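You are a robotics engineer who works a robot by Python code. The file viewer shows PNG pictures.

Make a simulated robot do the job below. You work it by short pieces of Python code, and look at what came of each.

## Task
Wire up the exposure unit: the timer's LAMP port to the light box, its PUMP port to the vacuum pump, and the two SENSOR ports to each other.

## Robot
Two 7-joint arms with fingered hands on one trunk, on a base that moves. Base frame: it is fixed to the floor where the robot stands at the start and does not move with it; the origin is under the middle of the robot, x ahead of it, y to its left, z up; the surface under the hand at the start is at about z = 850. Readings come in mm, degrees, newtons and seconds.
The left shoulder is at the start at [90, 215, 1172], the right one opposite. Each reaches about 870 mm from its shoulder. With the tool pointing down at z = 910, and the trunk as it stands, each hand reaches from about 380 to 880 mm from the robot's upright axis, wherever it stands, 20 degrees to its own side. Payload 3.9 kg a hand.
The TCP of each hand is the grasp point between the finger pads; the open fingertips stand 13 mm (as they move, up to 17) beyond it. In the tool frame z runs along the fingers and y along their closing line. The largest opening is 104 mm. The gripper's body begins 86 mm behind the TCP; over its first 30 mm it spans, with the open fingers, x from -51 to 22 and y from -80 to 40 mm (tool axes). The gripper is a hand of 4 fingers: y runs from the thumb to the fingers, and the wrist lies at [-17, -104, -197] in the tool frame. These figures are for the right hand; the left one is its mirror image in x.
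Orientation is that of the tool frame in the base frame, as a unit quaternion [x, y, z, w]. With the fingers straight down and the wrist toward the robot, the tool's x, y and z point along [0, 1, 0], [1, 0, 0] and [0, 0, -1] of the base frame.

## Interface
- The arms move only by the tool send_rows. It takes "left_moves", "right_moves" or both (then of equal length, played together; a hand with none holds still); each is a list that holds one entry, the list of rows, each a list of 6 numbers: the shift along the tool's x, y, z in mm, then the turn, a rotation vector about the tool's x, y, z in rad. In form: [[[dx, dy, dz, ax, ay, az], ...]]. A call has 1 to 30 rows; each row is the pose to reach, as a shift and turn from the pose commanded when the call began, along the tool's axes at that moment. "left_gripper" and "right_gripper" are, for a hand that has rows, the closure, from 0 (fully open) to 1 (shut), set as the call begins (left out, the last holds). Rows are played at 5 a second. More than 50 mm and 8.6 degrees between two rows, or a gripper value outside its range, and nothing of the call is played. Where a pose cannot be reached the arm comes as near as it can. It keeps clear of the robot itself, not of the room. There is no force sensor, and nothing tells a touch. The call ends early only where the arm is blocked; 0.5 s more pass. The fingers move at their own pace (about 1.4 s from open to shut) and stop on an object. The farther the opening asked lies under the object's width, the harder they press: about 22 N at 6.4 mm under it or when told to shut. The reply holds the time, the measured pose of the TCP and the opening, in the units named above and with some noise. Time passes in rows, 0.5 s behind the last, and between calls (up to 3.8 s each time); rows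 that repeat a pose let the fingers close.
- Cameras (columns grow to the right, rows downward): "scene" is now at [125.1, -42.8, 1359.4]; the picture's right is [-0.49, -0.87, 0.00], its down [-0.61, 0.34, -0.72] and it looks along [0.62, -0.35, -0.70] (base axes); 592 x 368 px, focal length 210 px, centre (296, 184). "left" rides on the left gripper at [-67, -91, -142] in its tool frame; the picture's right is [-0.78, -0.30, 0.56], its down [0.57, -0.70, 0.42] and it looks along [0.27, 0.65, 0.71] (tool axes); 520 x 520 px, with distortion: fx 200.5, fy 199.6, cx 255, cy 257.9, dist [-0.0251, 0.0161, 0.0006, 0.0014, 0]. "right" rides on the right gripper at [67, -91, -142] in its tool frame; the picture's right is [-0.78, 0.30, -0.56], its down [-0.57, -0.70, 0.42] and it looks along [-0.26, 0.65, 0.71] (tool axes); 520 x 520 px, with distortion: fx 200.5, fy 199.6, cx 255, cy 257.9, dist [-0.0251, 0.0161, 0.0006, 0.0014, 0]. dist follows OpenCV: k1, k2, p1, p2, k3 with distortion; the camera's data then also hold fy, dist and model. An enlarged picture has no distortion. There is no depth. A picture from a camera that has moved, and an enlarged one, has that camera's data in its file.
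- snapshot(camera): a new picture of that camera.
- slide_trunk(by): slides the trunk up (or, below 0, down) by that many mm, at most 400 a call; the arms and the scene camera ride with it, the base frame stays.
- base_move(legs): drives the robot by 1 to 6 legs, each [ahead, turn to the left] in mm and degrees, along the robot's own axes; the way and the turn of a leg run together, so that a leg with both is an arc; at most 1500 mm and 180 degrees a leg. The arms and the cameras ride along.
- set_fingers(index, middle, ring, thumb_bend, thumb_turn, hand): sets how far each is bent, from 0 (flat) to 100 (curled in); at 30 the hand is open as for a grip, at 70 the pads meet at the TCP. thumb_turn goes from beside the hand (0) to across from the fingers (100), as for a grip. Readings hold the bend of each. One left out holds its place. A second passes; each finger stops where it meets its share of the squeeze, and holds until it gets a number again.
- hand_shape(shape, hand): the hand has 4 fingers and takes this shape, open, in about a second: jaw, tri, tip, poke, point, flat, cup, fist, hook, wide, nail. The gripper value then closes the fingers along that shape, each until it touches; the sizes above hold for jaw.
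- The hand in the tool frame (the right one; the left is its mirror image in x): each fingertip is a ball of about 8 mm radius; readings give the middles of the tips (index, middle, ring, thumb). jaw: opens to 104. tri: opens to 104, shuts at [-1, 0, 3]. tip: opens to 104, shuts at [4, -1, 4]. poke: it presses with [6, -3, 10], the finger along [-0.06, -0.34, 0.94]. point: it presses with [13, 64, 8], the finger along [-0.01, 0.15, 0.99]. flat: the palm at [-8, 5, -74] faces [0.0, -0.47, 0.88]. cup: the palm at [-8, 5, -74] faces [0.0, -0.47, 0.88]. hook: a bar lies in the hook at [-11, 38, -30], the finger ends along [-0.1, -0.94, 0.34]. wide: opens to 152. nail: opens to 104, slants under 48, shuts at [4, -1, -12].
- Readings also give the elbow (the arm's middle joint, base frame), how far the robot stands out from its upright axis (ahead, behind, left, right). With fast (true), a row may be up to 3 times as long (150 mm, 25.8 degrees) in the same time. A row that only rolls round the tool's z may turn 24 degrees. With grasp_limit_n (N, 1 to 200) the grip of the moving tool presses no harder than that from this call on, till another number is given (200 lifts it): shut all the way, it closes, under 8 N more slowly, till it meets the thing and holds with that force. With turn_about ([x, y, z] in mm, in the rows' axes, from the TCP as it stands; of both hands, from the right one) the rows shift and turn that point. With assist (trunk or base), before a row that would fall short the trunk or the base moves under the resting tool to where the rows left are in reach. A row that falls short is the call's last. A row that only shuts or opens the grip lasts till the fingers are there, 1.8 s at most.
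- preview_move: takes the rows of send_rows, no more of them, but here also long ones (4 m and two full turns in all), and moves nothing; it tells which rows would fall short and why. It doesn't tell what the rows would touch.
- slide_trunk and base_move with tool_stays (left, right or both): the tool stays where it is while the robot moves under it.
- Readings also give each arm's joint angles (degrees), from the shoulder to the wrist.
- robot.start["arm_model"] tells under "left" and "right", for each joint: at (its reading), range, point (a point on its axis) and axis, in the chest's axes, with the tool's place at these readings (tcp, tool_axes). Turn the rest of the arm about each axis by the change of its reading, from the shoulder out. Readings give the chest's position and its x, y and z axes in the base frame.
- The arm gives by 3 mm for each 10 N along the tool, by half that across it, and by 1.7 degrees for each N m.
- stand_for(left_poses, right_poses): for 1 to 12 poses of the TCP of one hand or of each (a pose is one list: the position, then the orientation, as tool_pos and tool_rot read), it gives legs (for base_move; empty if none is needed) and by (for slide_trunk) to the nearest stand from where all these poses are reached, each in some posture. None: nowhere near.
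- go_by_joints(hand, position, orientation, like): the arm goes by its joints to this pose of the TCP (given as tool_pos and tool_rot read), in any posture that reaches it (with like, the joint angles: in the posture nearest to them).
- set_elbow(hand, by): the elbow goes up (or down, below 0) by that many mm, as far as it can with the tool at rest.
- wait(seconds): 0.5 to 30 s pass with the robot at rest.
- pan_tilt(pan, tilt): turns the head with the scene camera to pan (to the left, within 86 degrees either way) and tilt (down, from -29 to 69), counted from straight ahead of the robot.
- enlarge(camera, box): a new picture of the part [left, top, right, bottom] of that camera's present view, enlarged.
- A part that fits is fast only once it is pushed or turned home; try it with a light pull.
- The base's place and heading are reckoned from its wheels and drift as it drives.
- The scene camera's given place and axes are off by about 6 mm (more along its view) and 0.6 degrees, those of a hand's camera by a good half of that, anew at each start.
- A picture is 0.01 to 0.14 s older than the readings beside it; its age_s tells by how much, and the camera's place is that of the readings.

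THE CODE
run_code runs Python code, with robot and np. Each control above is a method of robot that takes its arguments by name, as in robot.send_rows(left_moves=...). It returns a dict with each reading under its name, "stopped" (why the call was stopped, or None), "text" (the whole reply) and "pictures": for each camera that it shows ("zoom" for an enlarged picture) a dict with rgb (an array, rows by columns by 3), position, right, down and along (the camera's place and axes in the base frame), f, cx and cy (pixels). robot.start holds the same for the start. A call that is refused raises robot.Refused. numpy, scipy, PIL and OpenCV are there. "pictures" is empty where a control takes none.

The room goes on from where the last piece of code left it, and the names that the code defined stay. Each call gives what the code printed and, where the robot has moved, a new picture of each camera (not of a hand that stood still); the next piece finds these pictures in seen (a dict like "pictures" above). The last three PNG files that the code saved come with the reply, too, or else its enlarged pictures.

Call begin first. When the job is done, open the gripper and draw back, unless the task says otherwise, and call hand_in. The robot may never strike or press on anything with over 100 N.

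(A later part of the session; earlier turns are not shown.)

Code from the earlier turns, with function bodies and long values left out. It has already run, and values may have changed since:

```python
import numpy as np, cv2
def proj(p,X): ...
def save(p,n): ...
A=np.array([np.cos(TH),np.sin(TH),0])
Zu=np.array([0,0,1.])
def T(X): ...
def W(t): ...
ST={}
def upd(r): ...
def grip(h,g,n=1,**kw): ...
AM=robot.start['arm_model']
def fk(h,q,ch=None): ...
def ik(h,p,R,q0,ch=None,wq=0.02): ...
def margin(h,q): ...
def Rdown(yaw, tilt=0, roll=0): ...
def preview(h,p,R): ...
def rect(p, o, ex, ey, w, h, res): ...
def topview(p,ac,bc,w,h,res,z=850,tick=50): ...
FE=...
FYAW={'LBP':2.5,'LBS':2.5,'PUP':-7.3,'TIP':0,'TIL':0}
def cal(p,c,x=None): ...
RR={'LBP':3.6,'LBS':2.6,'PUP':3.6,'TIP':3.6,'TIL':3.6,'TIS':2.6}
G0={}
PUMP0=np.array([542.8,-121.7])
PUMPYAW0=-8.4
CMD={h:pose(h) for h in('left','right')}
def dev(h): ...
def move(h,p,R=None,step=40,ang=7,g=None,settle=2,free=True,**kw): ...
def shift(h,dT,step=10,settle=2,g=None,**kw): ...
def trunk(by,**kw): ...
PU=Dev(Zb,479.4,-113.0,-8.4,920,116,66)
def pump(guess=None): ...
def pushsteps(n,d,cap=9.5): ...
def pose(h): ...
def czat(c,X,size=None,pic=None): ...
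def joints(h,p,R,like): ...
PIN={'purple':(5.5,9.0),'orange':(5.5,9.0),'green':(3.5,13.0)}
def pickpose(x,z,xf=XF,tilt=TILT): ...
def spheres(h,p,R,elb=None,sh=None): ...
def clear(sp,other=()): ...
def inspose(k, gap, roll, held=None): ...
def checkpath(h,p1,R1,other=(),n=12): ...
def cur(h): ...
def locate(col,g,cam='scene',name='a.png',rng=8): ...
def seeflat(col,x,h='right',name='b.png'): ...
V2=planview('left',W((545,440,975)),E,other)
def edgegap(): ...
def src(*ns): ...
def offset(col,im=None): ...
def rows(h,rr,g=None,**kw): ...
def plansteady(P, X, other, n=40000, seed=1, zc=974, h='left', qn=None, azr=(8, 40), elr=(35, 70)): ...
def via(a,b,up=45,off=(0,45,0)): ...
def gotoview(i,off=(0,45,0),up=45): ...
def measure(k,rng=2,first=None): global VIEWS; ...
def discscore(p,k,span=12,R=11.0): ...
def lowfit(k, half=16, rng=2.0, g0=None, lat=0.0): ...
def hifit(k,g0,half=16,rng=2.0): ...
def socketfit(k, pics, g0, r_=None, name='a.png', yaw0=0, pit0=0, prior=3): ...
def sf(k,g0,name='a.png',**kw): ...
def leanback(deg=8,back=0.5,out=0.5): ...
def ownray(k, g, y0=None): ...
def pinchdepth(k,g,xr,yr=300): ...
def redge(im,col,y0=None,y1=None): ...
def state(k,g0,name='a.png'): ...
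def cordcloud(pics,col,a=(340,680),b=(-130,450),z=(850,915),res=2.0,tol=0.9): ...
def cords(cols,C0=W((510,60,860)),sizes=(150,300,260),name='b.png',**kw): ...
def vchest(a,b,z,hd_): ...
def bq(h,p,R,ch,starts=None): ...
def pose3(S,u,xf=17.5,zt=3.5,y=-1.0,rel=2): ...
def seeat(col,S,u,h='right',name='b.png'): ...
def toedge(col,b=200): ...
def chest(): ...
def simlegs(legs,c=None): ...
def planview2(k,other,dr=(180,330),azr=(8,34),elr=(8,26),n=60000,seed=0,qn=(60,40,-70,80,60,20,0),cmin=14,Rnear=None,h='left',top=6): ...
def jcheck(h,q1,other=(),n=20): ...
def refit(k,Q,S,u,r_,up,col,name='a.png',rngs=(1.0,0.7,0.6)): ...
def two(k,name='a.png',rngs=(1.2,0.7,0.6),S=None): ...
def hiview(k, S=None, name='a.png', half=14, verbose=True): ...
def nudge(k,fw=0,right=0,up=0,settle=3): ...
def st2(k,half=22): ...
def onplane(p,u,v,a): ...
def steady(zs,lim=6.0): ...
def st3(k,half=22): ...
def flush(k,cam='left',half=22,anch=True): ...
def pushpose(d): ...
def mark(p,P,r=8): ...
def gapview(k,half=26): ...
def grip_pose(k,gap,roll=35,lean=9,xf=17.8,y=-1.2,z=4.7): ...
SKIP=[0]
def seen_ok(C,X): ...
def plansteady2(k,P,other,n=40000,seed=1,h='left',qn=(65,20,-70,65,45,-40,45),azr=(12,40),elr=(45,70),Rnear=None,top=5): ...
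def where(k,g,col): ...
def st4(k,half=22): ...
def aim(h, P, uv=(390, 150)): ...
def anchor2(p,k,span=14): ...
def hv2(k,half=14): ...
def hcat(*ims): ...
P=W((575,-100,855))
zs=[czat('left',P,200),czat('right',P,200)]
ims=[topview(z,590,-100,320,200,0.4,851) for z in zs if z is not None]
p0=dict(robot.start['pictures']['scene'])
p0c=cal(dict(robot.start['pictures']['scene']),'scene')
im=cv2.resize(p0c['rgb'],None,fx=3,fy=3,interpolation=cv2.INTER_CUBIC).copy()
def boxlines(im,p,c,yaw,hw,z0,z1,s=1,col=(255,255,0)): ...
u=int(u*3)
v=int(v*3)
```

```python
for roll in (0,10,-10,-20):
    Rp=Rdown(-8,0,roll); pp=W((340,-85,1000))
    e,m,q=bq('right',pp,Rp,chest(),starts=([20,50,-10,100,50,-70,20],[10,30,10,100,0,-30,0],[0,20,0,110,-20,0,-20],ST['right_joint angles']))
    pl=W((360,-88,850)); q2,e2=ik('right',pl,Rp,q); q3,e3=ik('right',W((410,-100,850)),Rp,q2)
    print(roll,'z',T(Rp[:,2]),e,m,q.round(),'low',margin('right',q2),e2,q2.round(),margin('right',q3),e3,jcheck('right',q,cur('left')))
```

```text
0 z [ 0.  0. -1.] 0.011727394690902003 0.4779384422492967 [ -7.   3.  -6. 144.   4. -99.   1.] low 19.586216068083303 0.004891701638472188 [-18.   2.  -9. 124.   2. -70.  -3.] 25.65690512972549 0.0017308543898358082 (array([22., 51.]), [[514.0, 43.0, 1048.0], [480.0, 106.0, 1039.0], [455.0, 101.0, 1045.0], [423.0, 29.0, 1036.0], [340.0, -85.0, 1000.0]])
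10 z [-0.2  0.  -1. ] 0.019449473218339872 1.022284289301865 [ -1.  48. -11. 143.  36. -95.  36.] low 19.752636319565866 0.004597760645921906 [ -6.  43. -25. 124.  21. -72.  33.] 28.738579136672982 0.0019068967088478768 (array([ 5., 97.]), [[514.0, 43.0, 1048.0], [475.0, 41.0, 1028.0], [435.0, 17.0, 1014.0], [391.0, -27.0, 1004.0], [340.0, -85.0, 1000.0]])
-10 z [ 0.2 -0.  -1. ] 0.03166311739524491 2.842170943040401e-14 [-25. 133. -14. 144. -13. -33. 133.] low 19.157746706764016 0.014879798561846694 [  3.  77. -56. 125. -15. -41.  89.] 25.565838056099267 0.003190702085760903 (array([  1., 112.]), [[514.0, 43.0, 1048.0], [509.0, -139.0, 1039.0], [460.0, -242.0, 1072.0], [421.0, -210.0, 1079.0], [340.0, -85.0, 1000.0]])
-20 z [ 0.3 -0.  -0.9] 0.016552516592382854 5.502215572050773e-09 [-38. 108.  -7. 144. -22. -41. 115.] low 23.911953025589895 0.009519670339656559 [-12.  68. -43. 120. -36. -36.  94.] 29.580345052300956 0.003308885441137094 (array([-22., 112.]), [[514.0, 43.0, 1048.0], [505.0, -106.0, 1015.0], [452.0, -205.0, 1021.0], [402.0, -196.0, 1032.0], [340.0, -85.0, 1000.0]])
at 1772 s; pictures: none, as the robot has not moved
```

```python
Rp=Rdown(-8,0,0)
for P_ in ((440,40,980),(460,60,990),(420,20,960)):
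    pp=W(P_); e,m,q=bq('right',pp,Rp,chest(),starts=([20,30,-10,100,20,-70,20],[10,30,10,100,0,-30,0],[0,20,0,110,-20,0,-20]))
    print(P_,round(e,2),round(m),q.round(),jcheck('right',q,cur('left')))
print(np.round(AM['right']['range']).tolist(), T(fk('right',ST['right_joint angles'])[2][1]))
```

```text
(440, 40, 980) 0.0 18 [  9.  12. -31. 126.  -3. -95.  29.] (array([50., 15.]), [[514.0, 43.0, 1048.0], [499.0, 86.0, 1016.0], [483.0, 104.0, 1000.0], [467.0, 89.0, 991.0], [440.0, 40.0, 980.0]])
(460, 60, 990) 0.0 19 [ 15.  12. -33. 123.  -2. -96.  34.] (array([72.,  8.]), [[514.0, 43.0, 1048.0], [505.0, 85.0, 1020.0], [493.0, 105.0, 1005.0], [480.0, 97.0, 997.0], [460.0, 60.0, 990.0]])
(420, 20, 960) 0.0 15 [  2.  12. -29. 129.  -4. -91.  25.] (array([21., 20.]), [[514.0, 43.0, 1048.0], [495.0, 89.0, 1010.0], [475.0, 105.0, 990.0], [455.0, 82.0, 976.0], [420.0, 20.0, 960.0]])
[[-66.0, 170.0], [-23.0, 147.0], [-147.0, 147.0], [2.0, 144.0], [-164.0, 164.0], [-115.0, 115.0], [-172.0, 172.0]] [  16.6   19.2 1269.6]
at 1772 s; pictures: none, as the robot has not moved
```

```python
plp=V2[2][1]+W((-80,170,100)); Rlp=V2[2][2]
print(T(plp),T(Rlp[:,2]),T(Rlp[:,1]),checkpath('left',plp,Rlp,cur('right')))
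e,m,ql=bq('left',plp,Rlp,chest()); print(e,m,ql.round(),jcheck('left',ql,cur('right')))
p1=CMD['left'][0]+W((-60,130,30)); print(checkpath('left',p1,CMD['left'][1],cur('right')))
```

```text
[ 612.2  524.  1121.8] [ 0.9 -0.2 -0.3] [-0.1 -0.9  0.3] [ 84. 144.  14.   0.]
0.008621136113006918 38.867382368727775 [-22.  52.  19. 105. -41.  36.  32.] (array([ 70., 112.]), [[655.0, 182.0, 1049.0], [729.0, 339.0, 1063.0], [729.0, 466.0, 1106.0], [683.0, 519.0, 1139.0], [612.0, 524.0, 1122.0]])
[ 81. 125.  15.   0.]
at 1772 s; pictures: none, as the robot has not moved
```

```python
move('left',plp,Rlp,step=40,ang=7); print(ST['left_joint angles'])
pp=W((450,50,990)); e,m,q=bq('right',pp,Rp,chest(),starts=([15,12,-33,123,-2,-96,34],)); c=jcheck('right',q,cur('left')); print(c,q.round())
if c[0].min()>30:
    joints('right',pp,Rp,q); upd(robot.hand_shape(shape='fist',hand='right')); print(ST['right_joint angles'],ST['right_fingertips'])
```

```text
[-52.4, 88.4, 22.2, 118.1, 47.4, 29.1, -34.7]
(array([ 65., 343.]), [[514.0, 43.0, 1048.0], [500.0, 70.0, 1019.0], [484.0, 83.0, 1001.0], [468.0, 78.0, 993.0], [450.0, 50.0, 990.0]]) [ 17.  25. -37. 127.   7. -95.  43.]
[17.3, 24.9, -37.2, 127.3, 7.0, -94.9, 43.2] [[8.0, -6.1, -52.2], [-11.0, -6.8, -54.2], [-29.9, -11.3, -55.4], [23.1, 21.1, -21.4]]
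at 1780 s; pictures: scene, right, left
```

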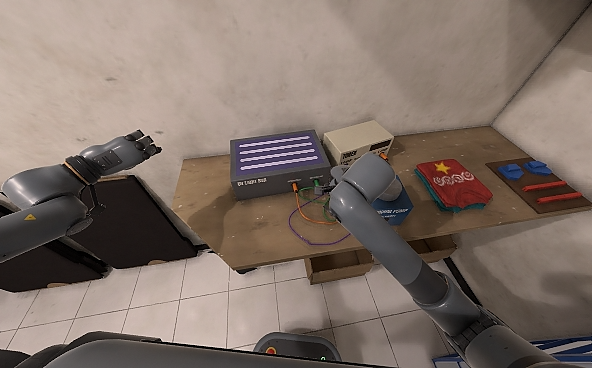

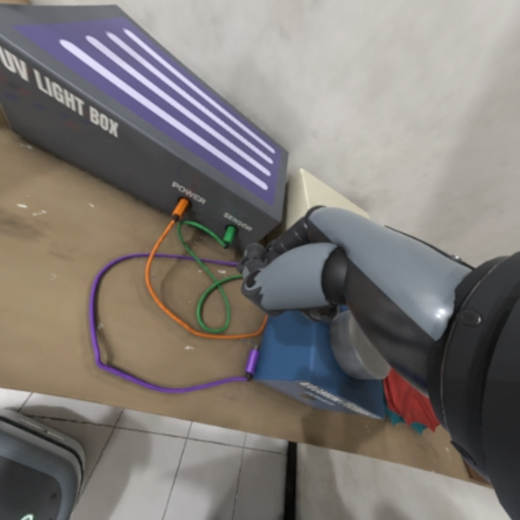

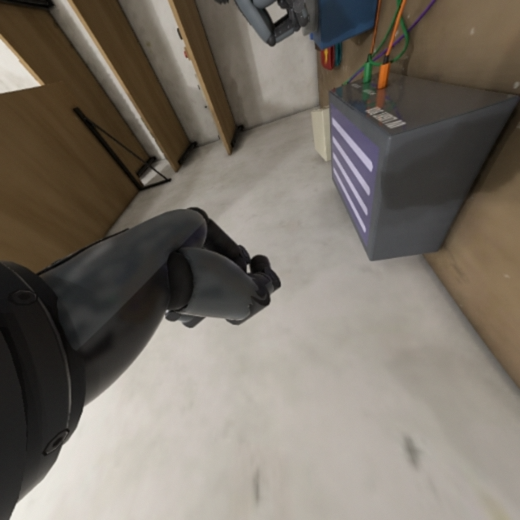

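```python
pa,Ra=aim('left',W((500,-90,880)),uv=(380,110)); pa=pa+W((-40,-80,0)); c=checkpath('left',pa,Ra,cur('right')); print(T(pa),c)
if c[0]>30 and c[1]>40 and c[3]<1: move('left',pa,Ra)
way=[(385,10,940),(345,-50,915),(342,-84,900)]
q=np.array(ST['right_joint angles'])
for w in way:
    c=checkpath('right',W(w),Rp,cur('left')); print(w,c)
    if c[3]>1 or c[0]<-5: break
    move('right',W(w),Rp,step=25,settle=1)
print(T(pose('right')[0]),ST['right_joint angles'])
```

```text
[ 548.7  413.5 1121. ] [155. 259.  11.   0.]
(385, 10, 940) [  5. 265.   9.   0.]
(345, -50, 915) [ -7. 337.   6.   0.]
[385.1   7.8 938.6] [-0.8, 33.9, -35.0, 135.2, 3.5, -83.4, 41.2]
at 1783 s; pictures: scene, right, left
```

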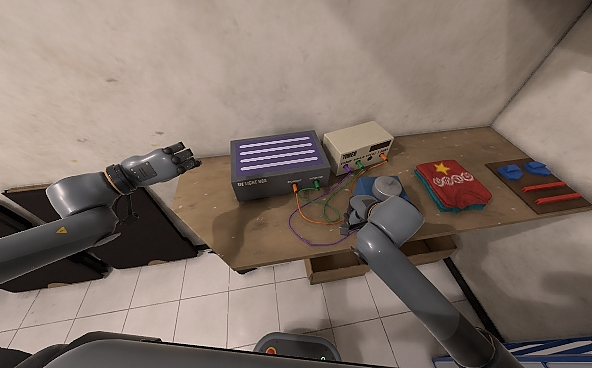

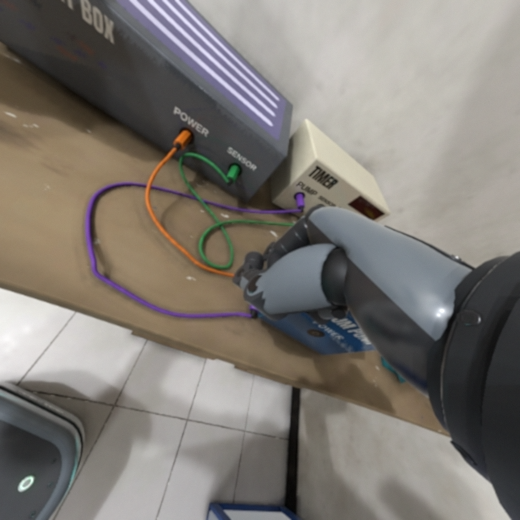

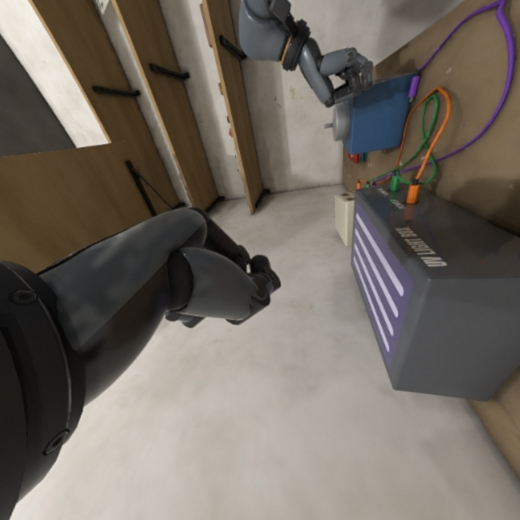

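```python
for w in [(338,5,880),(335,-86,870)]:
    c=checkpath('right',W(w),Rp,cur('left')); print(w,c)
    if c[3]>1 or c[0]<0: break
    move('right',W(w),Rp,step=20,settle=2)
print(T(pose('right')[0]),ST['right_joint angles'])
z=czat('left',W((400,-90,890)),110); save(z['rgb'],'a.png')
```

```text
(338, 5, 880) [  4. 334.   8.   0.]
(335, -86, 870) [ 10. 379.   9.   0.]
[334.8 -84.5 871.2] [-19.0, 46.1, -23.0, 132.7, 10.2, -60.6, 36.5]
at 1785 s; pictures: scene, right, a.png
```

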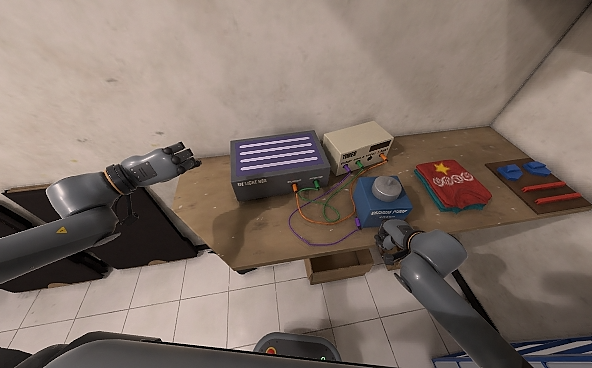

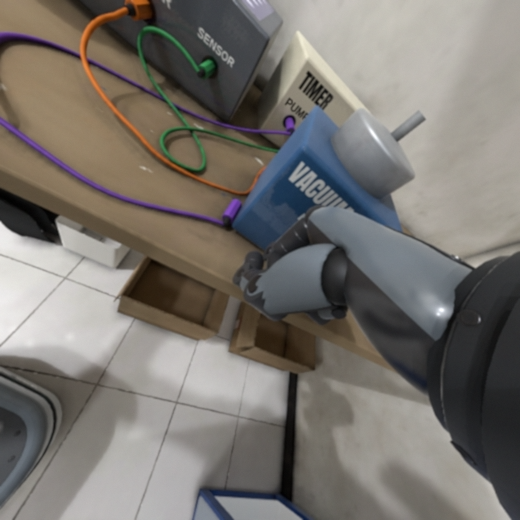

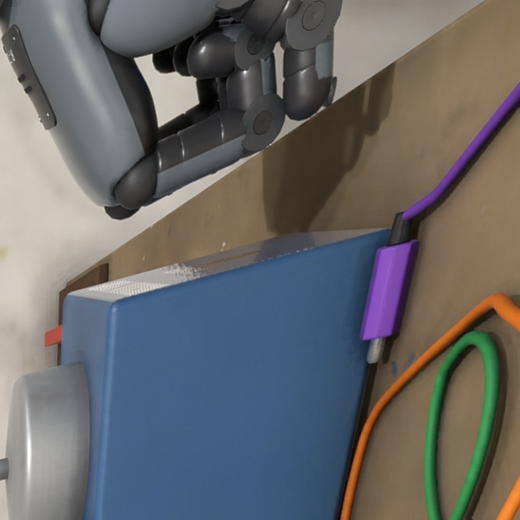

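```python
Rp=Rdown(-8,0,-15); w=(352,-88,862); c=checkpath('right',W(w),Rp,cur('left')); print(c)
if c[3]<1: move('right',W(w),Rp,step=10,ang=4,settle=2)
print(T(pose('right')[0]),ST['right_joint angles'])
def pside(ac=470,w=260,h=190,b=-62,res=0.3):
    z=czat('left',W((ac,-70,900)),190); im=rect(z,W((ac,b,920)),A,-Zu,w,h,res).copy()
    for a in range(int(ac-w/2)//20*20+20,int(ac+w/2),20): x=int(im.shape[1]/2+(a-ac)/res); cv2.line(im,(x,0),(x,8),(255,255,0),1); cv2.putText(im,str(a),(x-12,20),0,0.35,(255,255,0),1)
    for zz in range(840,1010,20): y=int(im.shape[0]/2-(zz-920)/res); cv2.line(im,(0,y),(8,y),(255,255,0),1); cv2.putText(im,str(zz),(10,y+4),0,0.35,(255,255,0),1)
    return np.clip(255*(im/255.)**0.75,0,255).astype(np.uint8)
save(pside(),'a.png')
```

```text
[  2. 450.  12.   0.]
[350.8 -88.1 861.2] [-26.7, 38.8, -22.3, 127.8, -6.9, -40.4, 38.9]
at 1787 s; pictures: scene, right, a.png
```

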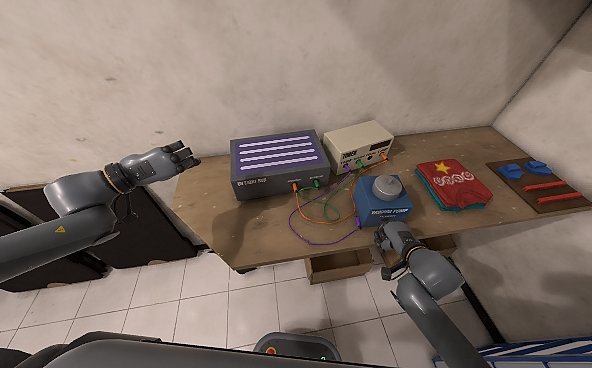

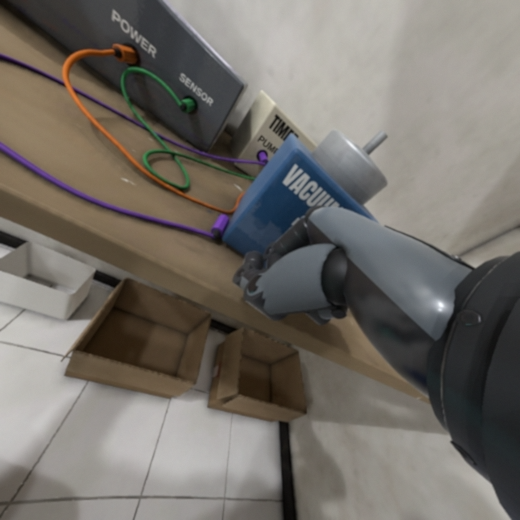

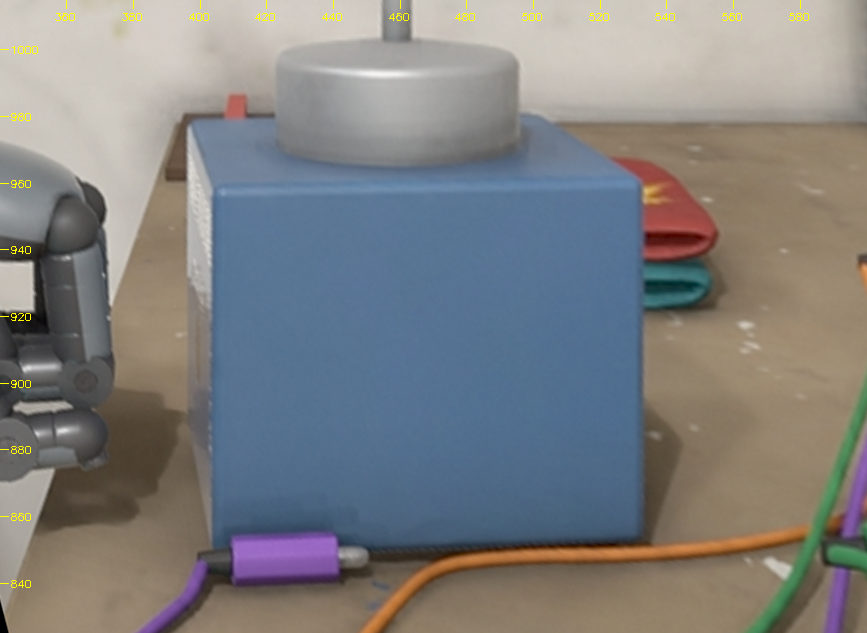

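```python
shift('right',(10,-1,-12),step=5); shift('right',(10,-2,0),step=4); print(T(pose('right')[0]),dev('right'))
a=pside()
pushsteps(4,(4,-1,0)); print(dev('right')); 
save(np.vstack([a,pside()]),'a.png')
```

```text
[371.3 -89.4 849.4] (array([-0.4,  1.6, -0.4]), array([ 0.3,  0.2, -0.1]))
pump face [ 397.6 -109.5   -6.4] 0.6 centre [ 461.2 -116.6] moved [-81.6   5.1]
pump face [ 397.6 -109.6   -6.4] 0.57 centre [ 461.2 -116.8] moved [-81.6   4.9]
dev right [-4.1  1.   1. ] [ 0.2 -0.3 -0.2]
pump face [ 397.7 -109.6   -6.4] 0.56 centre [ 461.3 -116.8] moved [-81.5   4.9]
dev right [-5.5  1.2  0.3] [ 0.2 -0.7 -0.5]
pump face [ 400.7 -110.6   -6.2] 0.57 centre [ 464.3 -117.5] moved [-78.5   4.2]
(array([-5.5,  1.2,  0.3]), array([ 0.2, -0.7, -0.5]))
at 1794 s; pictures: scene, right, a.png
```

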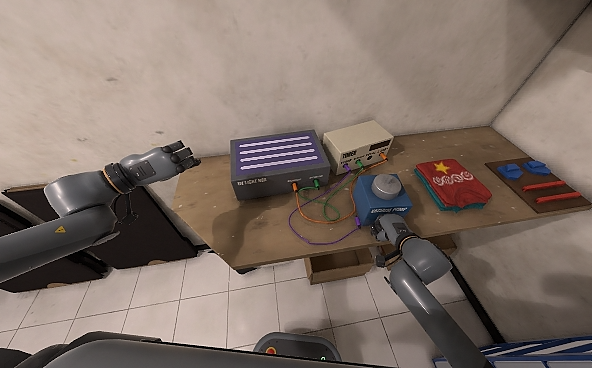

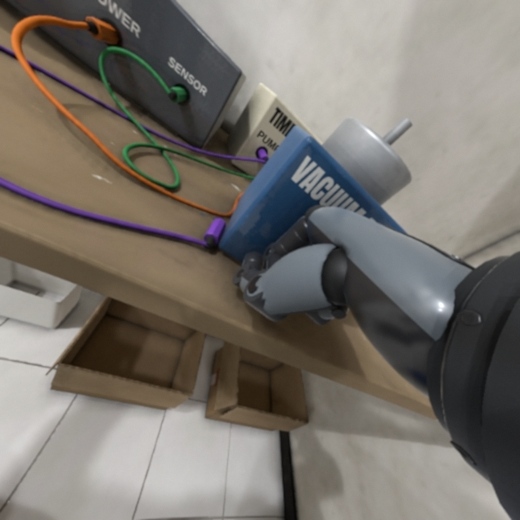

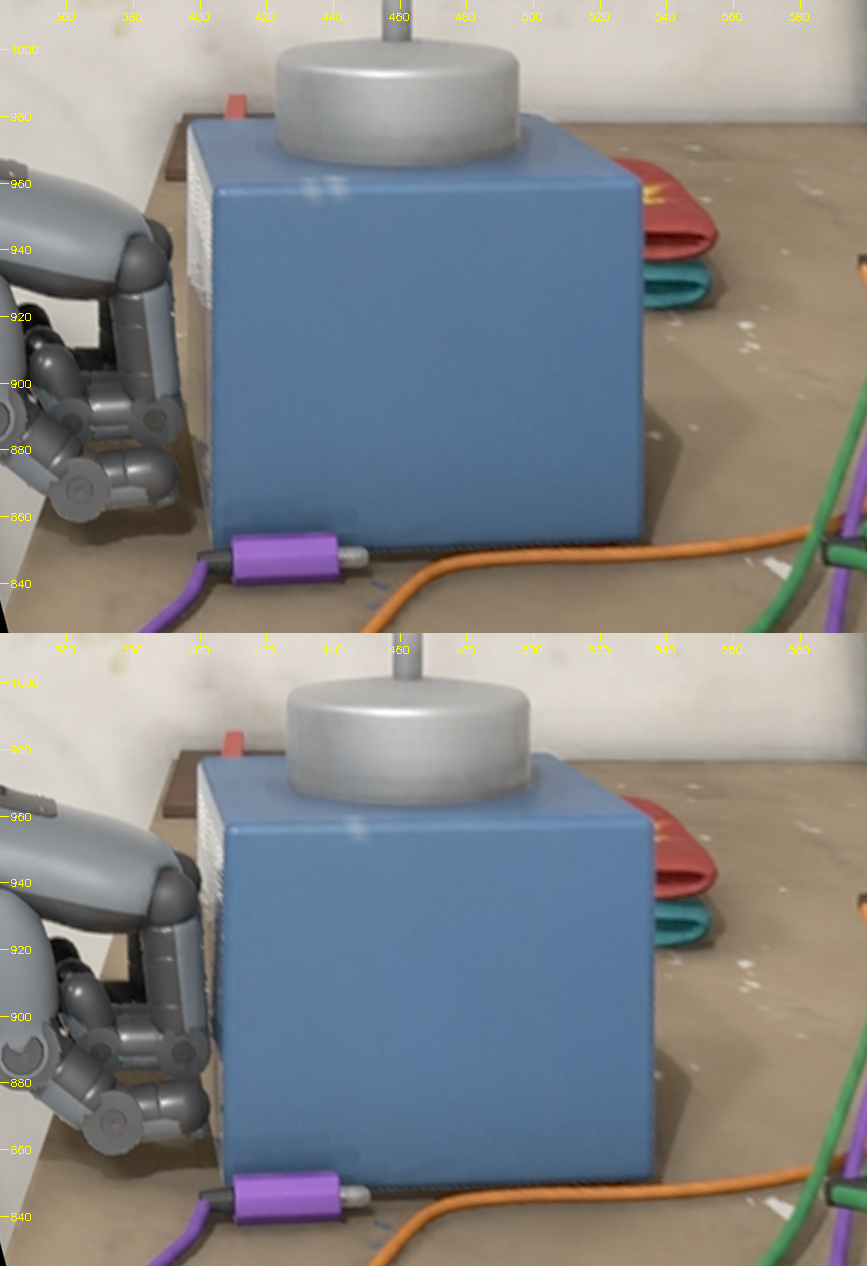

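```python
pushsteps(5,(5,-1.5,0)); print(dev('right')); 
save(pside(490),'a.png')
```

```text
dev right [-5.6  1.9 -0.8] [ 0.1 -0.6 -0.5]
pump face [ 406.6 -111.8   -5.9] 0.57 centre [ 470.3 -118.4] moved [-72.5   3.3]
dev right [-3.5  2.  -0.3] [ 0.3 -0.5 -0.6]
pump face [ 414.1 -113.6   -5.5] 0.57 centre [ 477.8 -119.7] moved [-65.   2.]
dev right [-4.9  1.9 -0.9] [ 0.3 -0.5 -0.3]
pump face [ 416.8 -114.4   -5.3] 0.56 centre [ 480.5 -120.3] moved [-62.3   1.4]
pump face [ 386.  -110.5   -3.1] 0.14 centre [ 449.9 -114. ] moved [-92.9   7.7]
dev right [-4.3  1.7  0.2] [ 0.1 -0.7 -0.5]
pump face [ 390.6 -111.8   -2.9] 0.14 centre [ 454.5 -115. ] moved [-88.3   6.7]
(array([-4.3,  1.7,  0.2]), array([ 0.1, -0.7, -0.5]))
at 1801 s; pictures: scene, right, a.png
```

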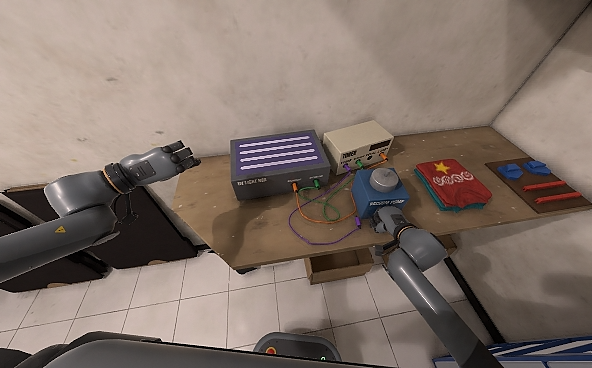

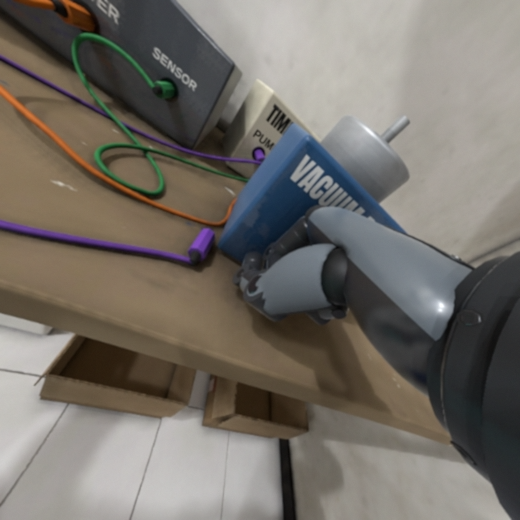

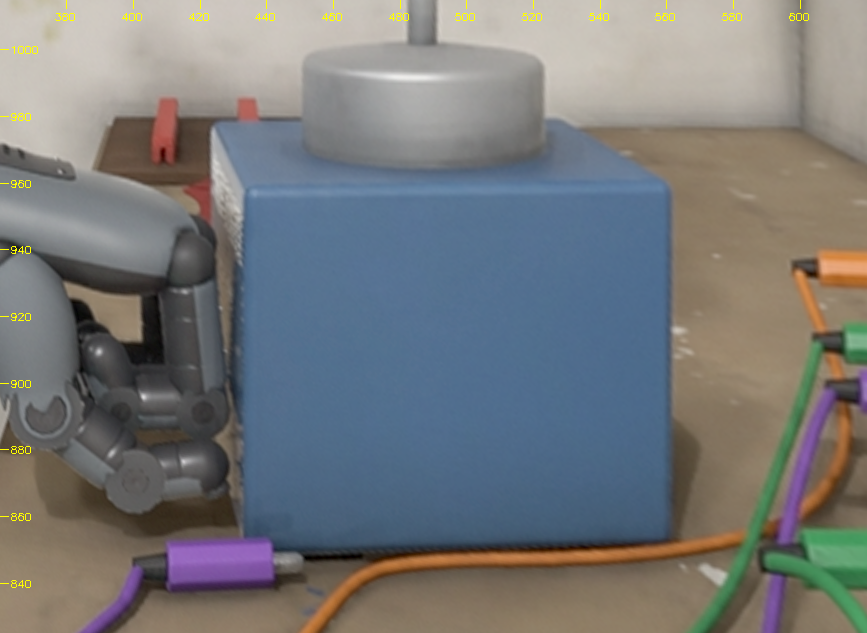

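```python
pump([427,-117,-5]); 
ims=[]
for i in range(3):
    shift('right',(5,-1.7,0),step=2,settle=2); print(dev('right')[0])
pump([442,-122,-4.5])
save(pside(510),'a.png')
```

```text
pump face [ 427.7 -116.9   -4.8] 0.58 centre [ 491.5 -122.2] moved [-51.3  -0.5]
dev right [-4.8  1.8 -0.1] [ 0.1 -0.5 -0.5]
[-4.8  1.8 -0.1]
dev right [-4.   1.2 -0.3] [ 0.1 -0.5 -0.4]
[-4.   1.2 -0.3]
dev right [-4.2  0.9  0.1] [ 0.1 -0.5 -0.4]
[-4.2  0.9  0.1]
pump face [ 441.8 -122.    -3. ] 0.61 centre [ 505.7 -125.4] moved [-37.1  -3.7]
at 1804 s; pictures: scene, right, a.png
```

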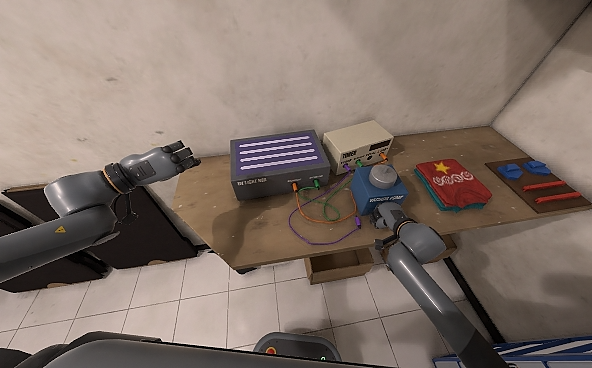

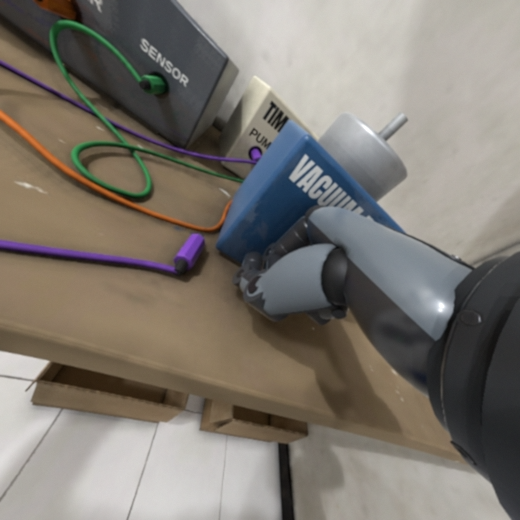

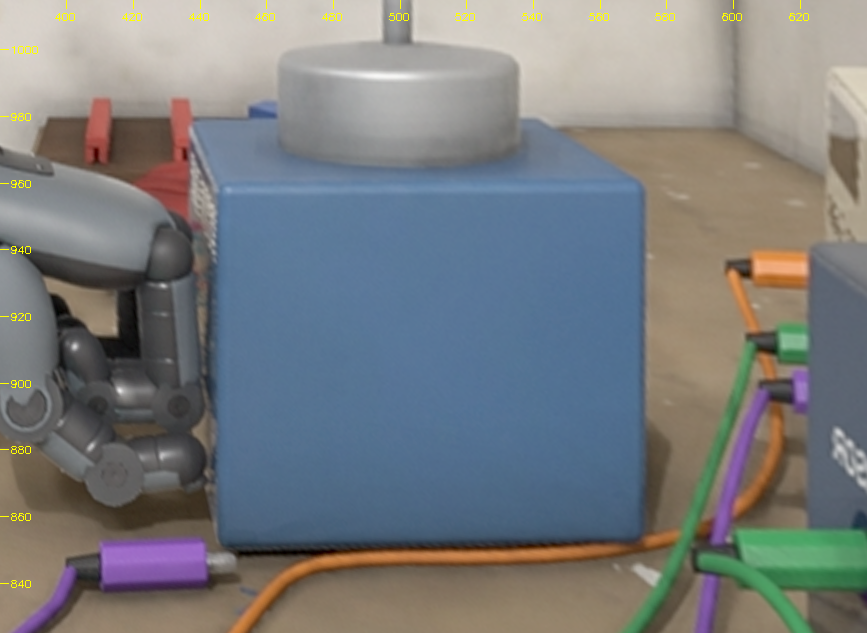

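```python
shift('right',(-9,1,0),step=3); print(T(pose('right')[0]))
shift('right',(0,14,6),step=5)
for i in range(4):
    shift('right',(4,-1.4,0),step=2,settle=2); print(dev('right')[0])
pump([448,-124,-4])
save(pside(510),'a.png')
```

```text
[ 419.1 -106.5  850.4]
[-1.2  0.6  0.5]
[-2.6  0.4 -0.3]
dev right [-5.2  2.4  0.7] [-0.1 -0.9  0. ]
[-5.2  2.4  0.7]
[-2.8  2.6  0.8]
pump face [ 449.4 -122.7   -4.3] 0.54 centre [ 513.2 -127.4] moved [-29.6  -5.7]
at 1812 s; pictures: scene, right, a.png
```

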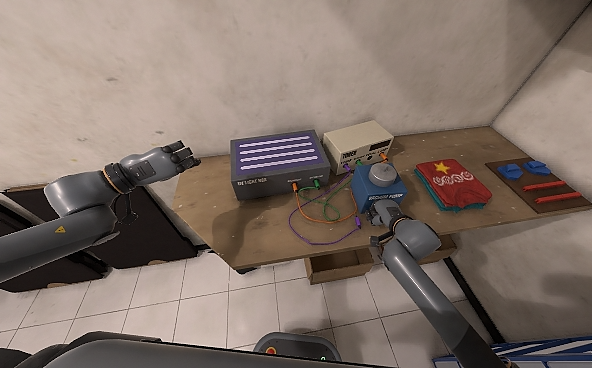

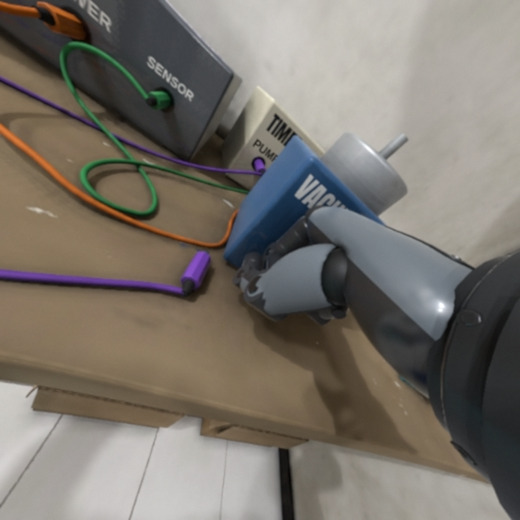

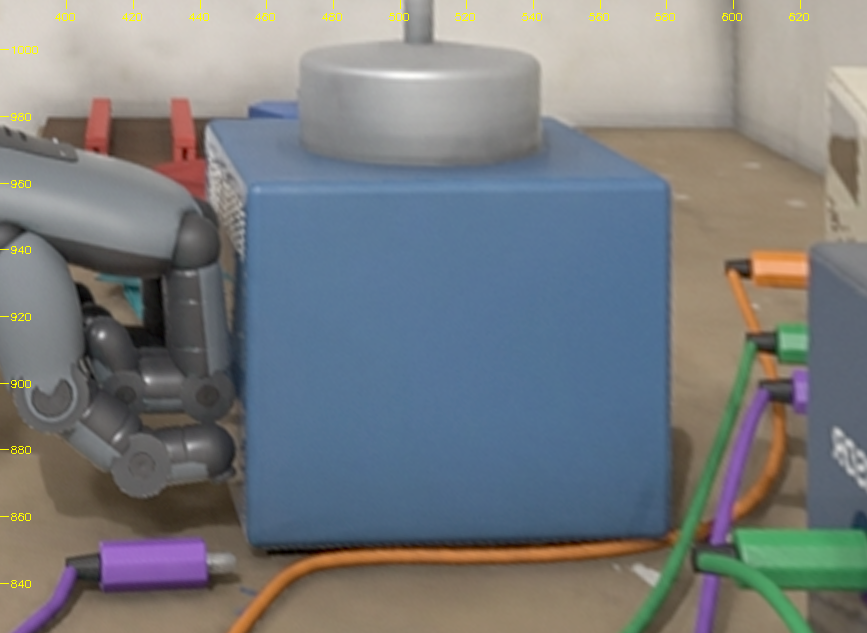

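```python
shift('right',(-20,2,5),step=5); shift('right',(-30,10,40),step=12)
for w,R_ in [((385,-20,925),Rp),((440,50,985),Rdown(-8,0,0))]:
    c=checkpath('right',W(w),R_,cur('left')); print(w,c)
    if c[3]>1 or c[0]<0: break
    move('right',W(w),R_,step=25,settle=1)
print(T(pose('right')[0]),ST['right_joint angles'])
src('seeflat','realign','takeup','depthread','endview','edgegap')
```

```text
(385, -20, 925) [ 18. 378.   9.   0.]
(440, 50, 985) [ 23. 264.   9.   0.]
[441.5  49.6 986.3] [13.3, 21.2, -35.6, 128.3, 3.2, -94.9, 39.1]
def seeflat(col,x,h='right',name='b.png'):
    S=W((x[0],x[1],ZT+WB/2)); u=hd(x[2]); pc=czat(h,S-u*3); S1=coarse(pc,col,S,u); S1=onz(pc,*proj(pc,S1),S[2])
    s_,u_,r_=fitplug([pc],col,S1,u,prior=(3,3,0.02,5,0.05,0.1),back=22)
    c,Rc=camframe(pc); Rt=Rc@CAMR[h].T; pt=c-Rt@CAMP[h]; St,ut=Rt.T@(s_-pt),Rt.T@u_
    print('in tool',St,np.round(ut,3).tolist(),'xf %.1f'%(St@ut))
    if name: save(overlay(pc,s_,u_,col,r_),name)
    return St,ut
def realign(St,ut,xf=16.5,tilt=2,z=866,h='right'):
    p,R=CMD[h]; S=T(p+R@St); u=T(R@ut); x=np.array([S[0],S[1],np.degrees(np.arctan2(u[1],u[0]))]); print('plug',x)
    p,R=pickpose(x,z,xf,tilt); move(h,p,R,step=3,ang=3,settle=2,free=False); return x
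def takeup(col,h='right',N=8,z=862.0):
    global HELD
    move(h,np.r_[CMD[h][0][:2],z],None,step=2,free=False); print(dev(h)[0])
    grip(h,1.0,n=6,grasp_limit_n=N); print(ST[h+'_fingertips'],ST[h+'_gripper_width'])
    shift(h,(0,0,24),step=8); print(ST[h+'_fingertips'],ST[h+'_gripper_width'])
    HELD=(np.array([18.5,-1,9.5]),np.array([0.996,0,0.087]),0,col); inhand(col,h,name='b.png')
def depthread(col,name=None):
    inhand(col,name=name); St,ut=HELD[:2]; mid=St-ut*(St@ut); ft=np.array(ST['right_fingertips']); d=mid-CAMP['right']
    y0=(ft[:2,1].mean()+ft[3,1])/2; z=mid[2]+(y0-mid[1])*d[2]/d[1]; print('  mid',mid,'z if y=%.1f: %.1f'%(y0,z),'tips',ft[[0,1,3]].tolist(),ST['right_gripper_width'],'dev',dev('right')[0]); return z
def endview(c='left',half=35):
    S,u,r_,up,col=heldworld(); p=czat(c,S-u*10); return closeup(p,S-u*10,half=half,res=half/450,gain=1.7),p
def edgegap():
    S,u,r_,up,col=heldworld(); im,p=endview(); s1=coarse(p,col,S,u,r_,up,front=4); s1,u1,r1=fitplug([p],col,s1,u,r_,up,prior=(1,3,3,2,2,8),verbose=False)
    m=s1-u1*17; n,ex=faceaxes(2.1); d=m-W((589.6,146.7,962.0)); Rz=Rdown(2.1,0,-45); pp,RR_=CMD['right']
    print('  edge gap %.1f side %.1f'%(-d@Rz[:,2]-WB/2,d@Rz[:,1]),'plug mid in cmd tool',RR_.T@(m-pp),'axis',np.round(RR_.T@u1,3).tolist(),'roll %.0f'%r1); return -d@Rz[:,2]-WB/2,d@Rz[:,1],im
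at 1818 s; pictures: scene, right
```

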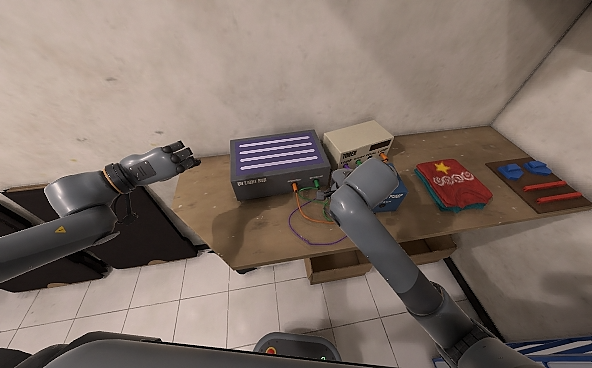

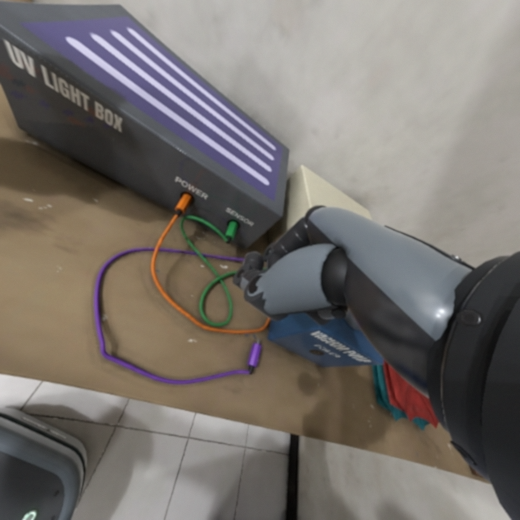

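```python
x=locate('purple',(440,-42,-5),'right')
FE['PUP']=np.array([PU.x[0],PU.x[1],898.4]); FYAW['PUP']=float(PU.x[2])
ch=chest()
for z in (960,885,861):
    p_,R_=pickpose(x,z,17.5,2); e,m,q=bq('right',p_,R_,ch); print(z,round(e,2),round(m),q.round(), clear(spheres('right',p_,R_,fk('right',q)[2][3]))[0])
hp_=(np.array([17.8,-1,4.5]),np.array([1,0,0.035]),0,'purple')
for roll in (35,20,10,0,-10):
    p_,R_=inspose('PUP',3,roll,hp_); e,m,q=bq('right',p_,R_,ch); print('roll',roll,round(e,2),round(m),q.round(), T(p_), clear(spheres('right',p_,R_,fk('right',q)[2][3])[1:])[0])
```

```text
fit n [162] med 0.06 
purple at [439.5 -40.   -6.2]
960 0.01 5 [  83.   55.  -97.  121.   70. -102.  167.] 2.285282465581659
885 0.01 6 [   8.  -11.  -20.   94.  -46. -109.   93.] -9.913810164757706
861 0.01 8 [   7.   -9.  -21.   91.  -44. -107.   96.] -9.913810164757706
roll 35 0.0 28 [ 35.  73. -53. 116.  68. -77. 129.] [ 411.7 -123.6  900.8] -7.633023322157477
roll 20 0.0 25 [ 45.  72. -67. 119.  57. -86. 140.] [ 411.7 -122.8  901.5] -6.030123060496486
roll 10 0.0 24 [ 54.  69. -78. 120.  52. -91. 148.] [ 411.7 -122.2  901.8] -5.34748321591718
roll 0 0.0 17 [ 62.  64. -89. 119.  49. -98. 155.] [ 411.8 -121.5  902. ] -5.428984398356931
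roll -10 0.0 14 [   6.   -6.  -15.   97.  -53. -101.   85.] [ 411.8 -120.8  902.2] -6.235593958390403
at 1818 s; pictures: a.png
```

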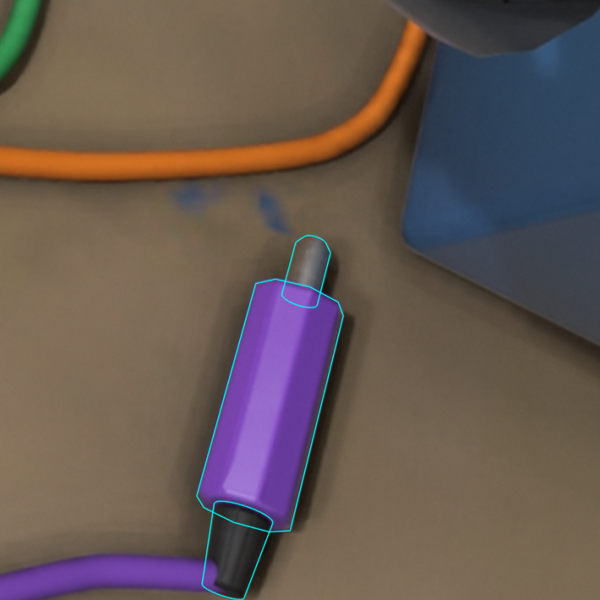

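```python
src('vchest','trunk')
c0,Rc0=chest()
for dz in (0,40,80):
  for da in (0,-60):
    ch=(c0+Zu*dz+A*da,Rc0); out=[]
    for z in (950,861):
        p_,R_=pickpose(x,z,17.5,2)
        for st in ([60,60,-80,110,60,-90,150],[10,0,-20,95,-44,-100,96]):
            e,m,q=bq('right',p_,R_,ch,starts=(st,)); out.append((round(e,1),round(m),q.round().astype(int).tolist()))
    print(dz,da,out)
```

```text
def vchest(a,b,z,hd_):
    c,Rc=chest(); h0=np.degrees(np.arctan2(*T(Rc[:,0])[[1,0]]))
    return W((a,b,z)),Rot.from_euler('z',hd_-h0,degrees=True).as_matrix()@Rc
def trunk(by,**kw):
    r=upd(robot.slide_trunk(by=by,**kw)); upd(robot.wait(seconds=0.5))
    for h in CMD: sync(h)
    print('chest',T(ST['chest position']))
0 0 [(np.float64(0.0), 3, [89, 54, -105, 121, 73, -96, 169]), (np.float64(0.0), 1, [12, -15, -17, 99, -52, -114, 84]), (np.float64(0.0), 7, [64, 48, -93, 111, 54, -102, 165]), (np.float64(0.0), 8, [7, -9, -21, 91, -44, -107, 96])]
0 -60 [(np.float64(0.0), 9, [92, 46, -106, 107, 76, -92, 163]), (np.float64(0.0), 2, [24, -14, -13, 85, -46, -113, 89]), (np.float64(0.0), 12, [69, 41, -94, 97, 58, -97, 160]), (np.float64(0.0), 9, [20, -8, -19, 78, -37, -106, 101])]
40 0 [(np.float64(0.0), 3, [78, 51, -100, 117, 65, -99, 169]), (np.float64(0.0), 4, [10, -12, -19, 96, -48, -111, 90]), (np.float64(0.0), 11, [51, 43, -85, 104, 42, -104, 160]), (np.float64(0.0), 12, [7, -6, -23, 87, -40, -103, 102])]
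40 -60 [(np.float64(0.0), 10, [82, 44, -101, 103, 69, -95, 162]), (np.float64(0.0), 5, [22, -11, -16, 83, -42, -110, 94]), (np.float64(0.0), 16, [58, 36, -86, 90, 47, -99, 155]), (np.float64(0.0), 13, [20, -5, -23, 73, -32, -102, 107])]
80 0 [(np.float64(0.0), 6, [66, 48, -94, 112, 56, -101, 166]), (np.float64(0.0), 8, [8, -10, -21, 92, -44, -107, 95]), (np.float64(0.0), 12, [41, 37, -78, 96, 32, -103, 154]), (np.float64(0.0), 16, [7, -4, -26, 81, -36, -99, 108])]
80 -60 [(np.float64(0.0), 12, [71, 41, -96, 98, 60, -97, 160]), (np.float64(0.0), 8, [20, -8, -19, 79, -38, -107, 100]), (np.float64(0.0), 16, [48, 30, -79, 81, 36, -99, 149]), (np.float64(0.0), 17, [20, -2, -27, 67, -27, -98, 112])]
at 1818 s; pictures: none, as the robot has not moved
```

```python
trunk(50); upd(robot.hand_shape(shape='tri',hand='right')); grip('right',0.76,n=3)
p_,R_=pickpose(x,905,17.5,2); p_=p_+W((-15,25,0))
mid=W((420,30,950)); Rm=Rdown(-50,2,0)
print(checkpath('right',mid,Rm,cur('left'))); move('right',mid,Rm,step=20,ang=6,settle=1)
c=checkpath('right',p_,R_,cur('left')); print(c,ST['right_joint angles']); print(preview('right',p_,R_))
```

```text
chest [ -10.7  254.8 1309.5]
[ 40. 240.  15.   0.]
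[ 16. 241.   2.   0.] [5.3, 11.7, -41.5, 114.0, -24.3, -100.1, 73.6]
every row is in reach
right fingertips at the last pose, as now bent (base frame): [[367.0, -193.0, 901.0], [350.0, -183.0, 900.0], [345.0, -149.0, 956.0], [381.0, -153.0, 902.0]]
at 1825 s; pictures: scene, right, left
```

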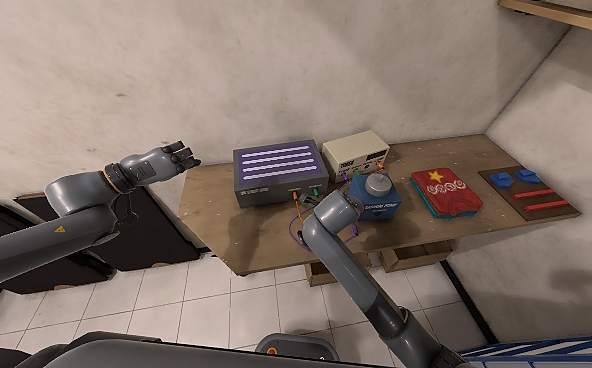

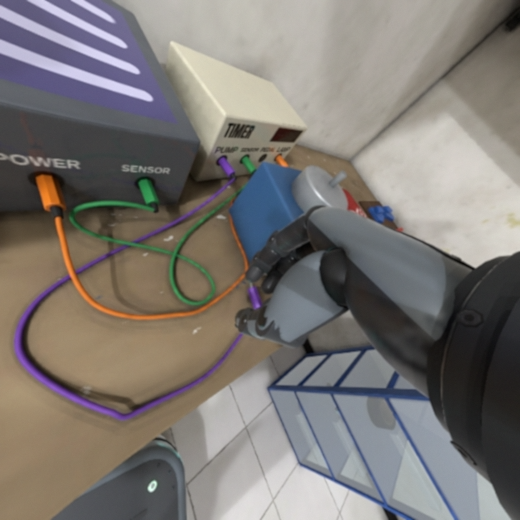

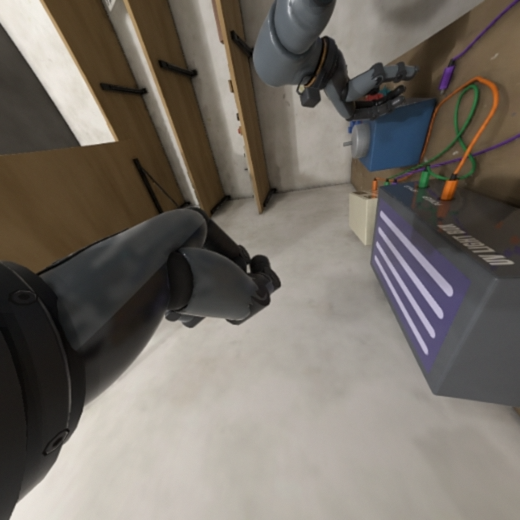

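```python
move('right',p_,R_,step=15,ang=5,settle=2); print(ST['right_joint angles'],dev('right'))
p1,R1=pickpose(x,885,17.5,2); move('right',p1-A*5,R1,step=10,settle=2); print(ST['right_joint angles'],dev('right'))
St,ut=seeflat('purple',x); save(pside(440,200,190),'a.png')
```

```text
[7.3, -1.2, -31.9, 95.1, -34.2, -113.5, 105.2] (array([0. , 0.3, 0.9]), array([-0. ,  0.2,  0.1]))
[8.0, 0.4, -29.2, 91.4, -32.2, -108.9, 105.3] (array([-1.2,  0.6, -0.8]), array([-0. ,  0.2,  0.1]))
 fit n [129] med 0.05 
in tool [24.6  0.7 30.5] [0.999, -0.001, 0.032] xf 25.6
at 1829 s; pictures: scene, right, b.png, a.png
```

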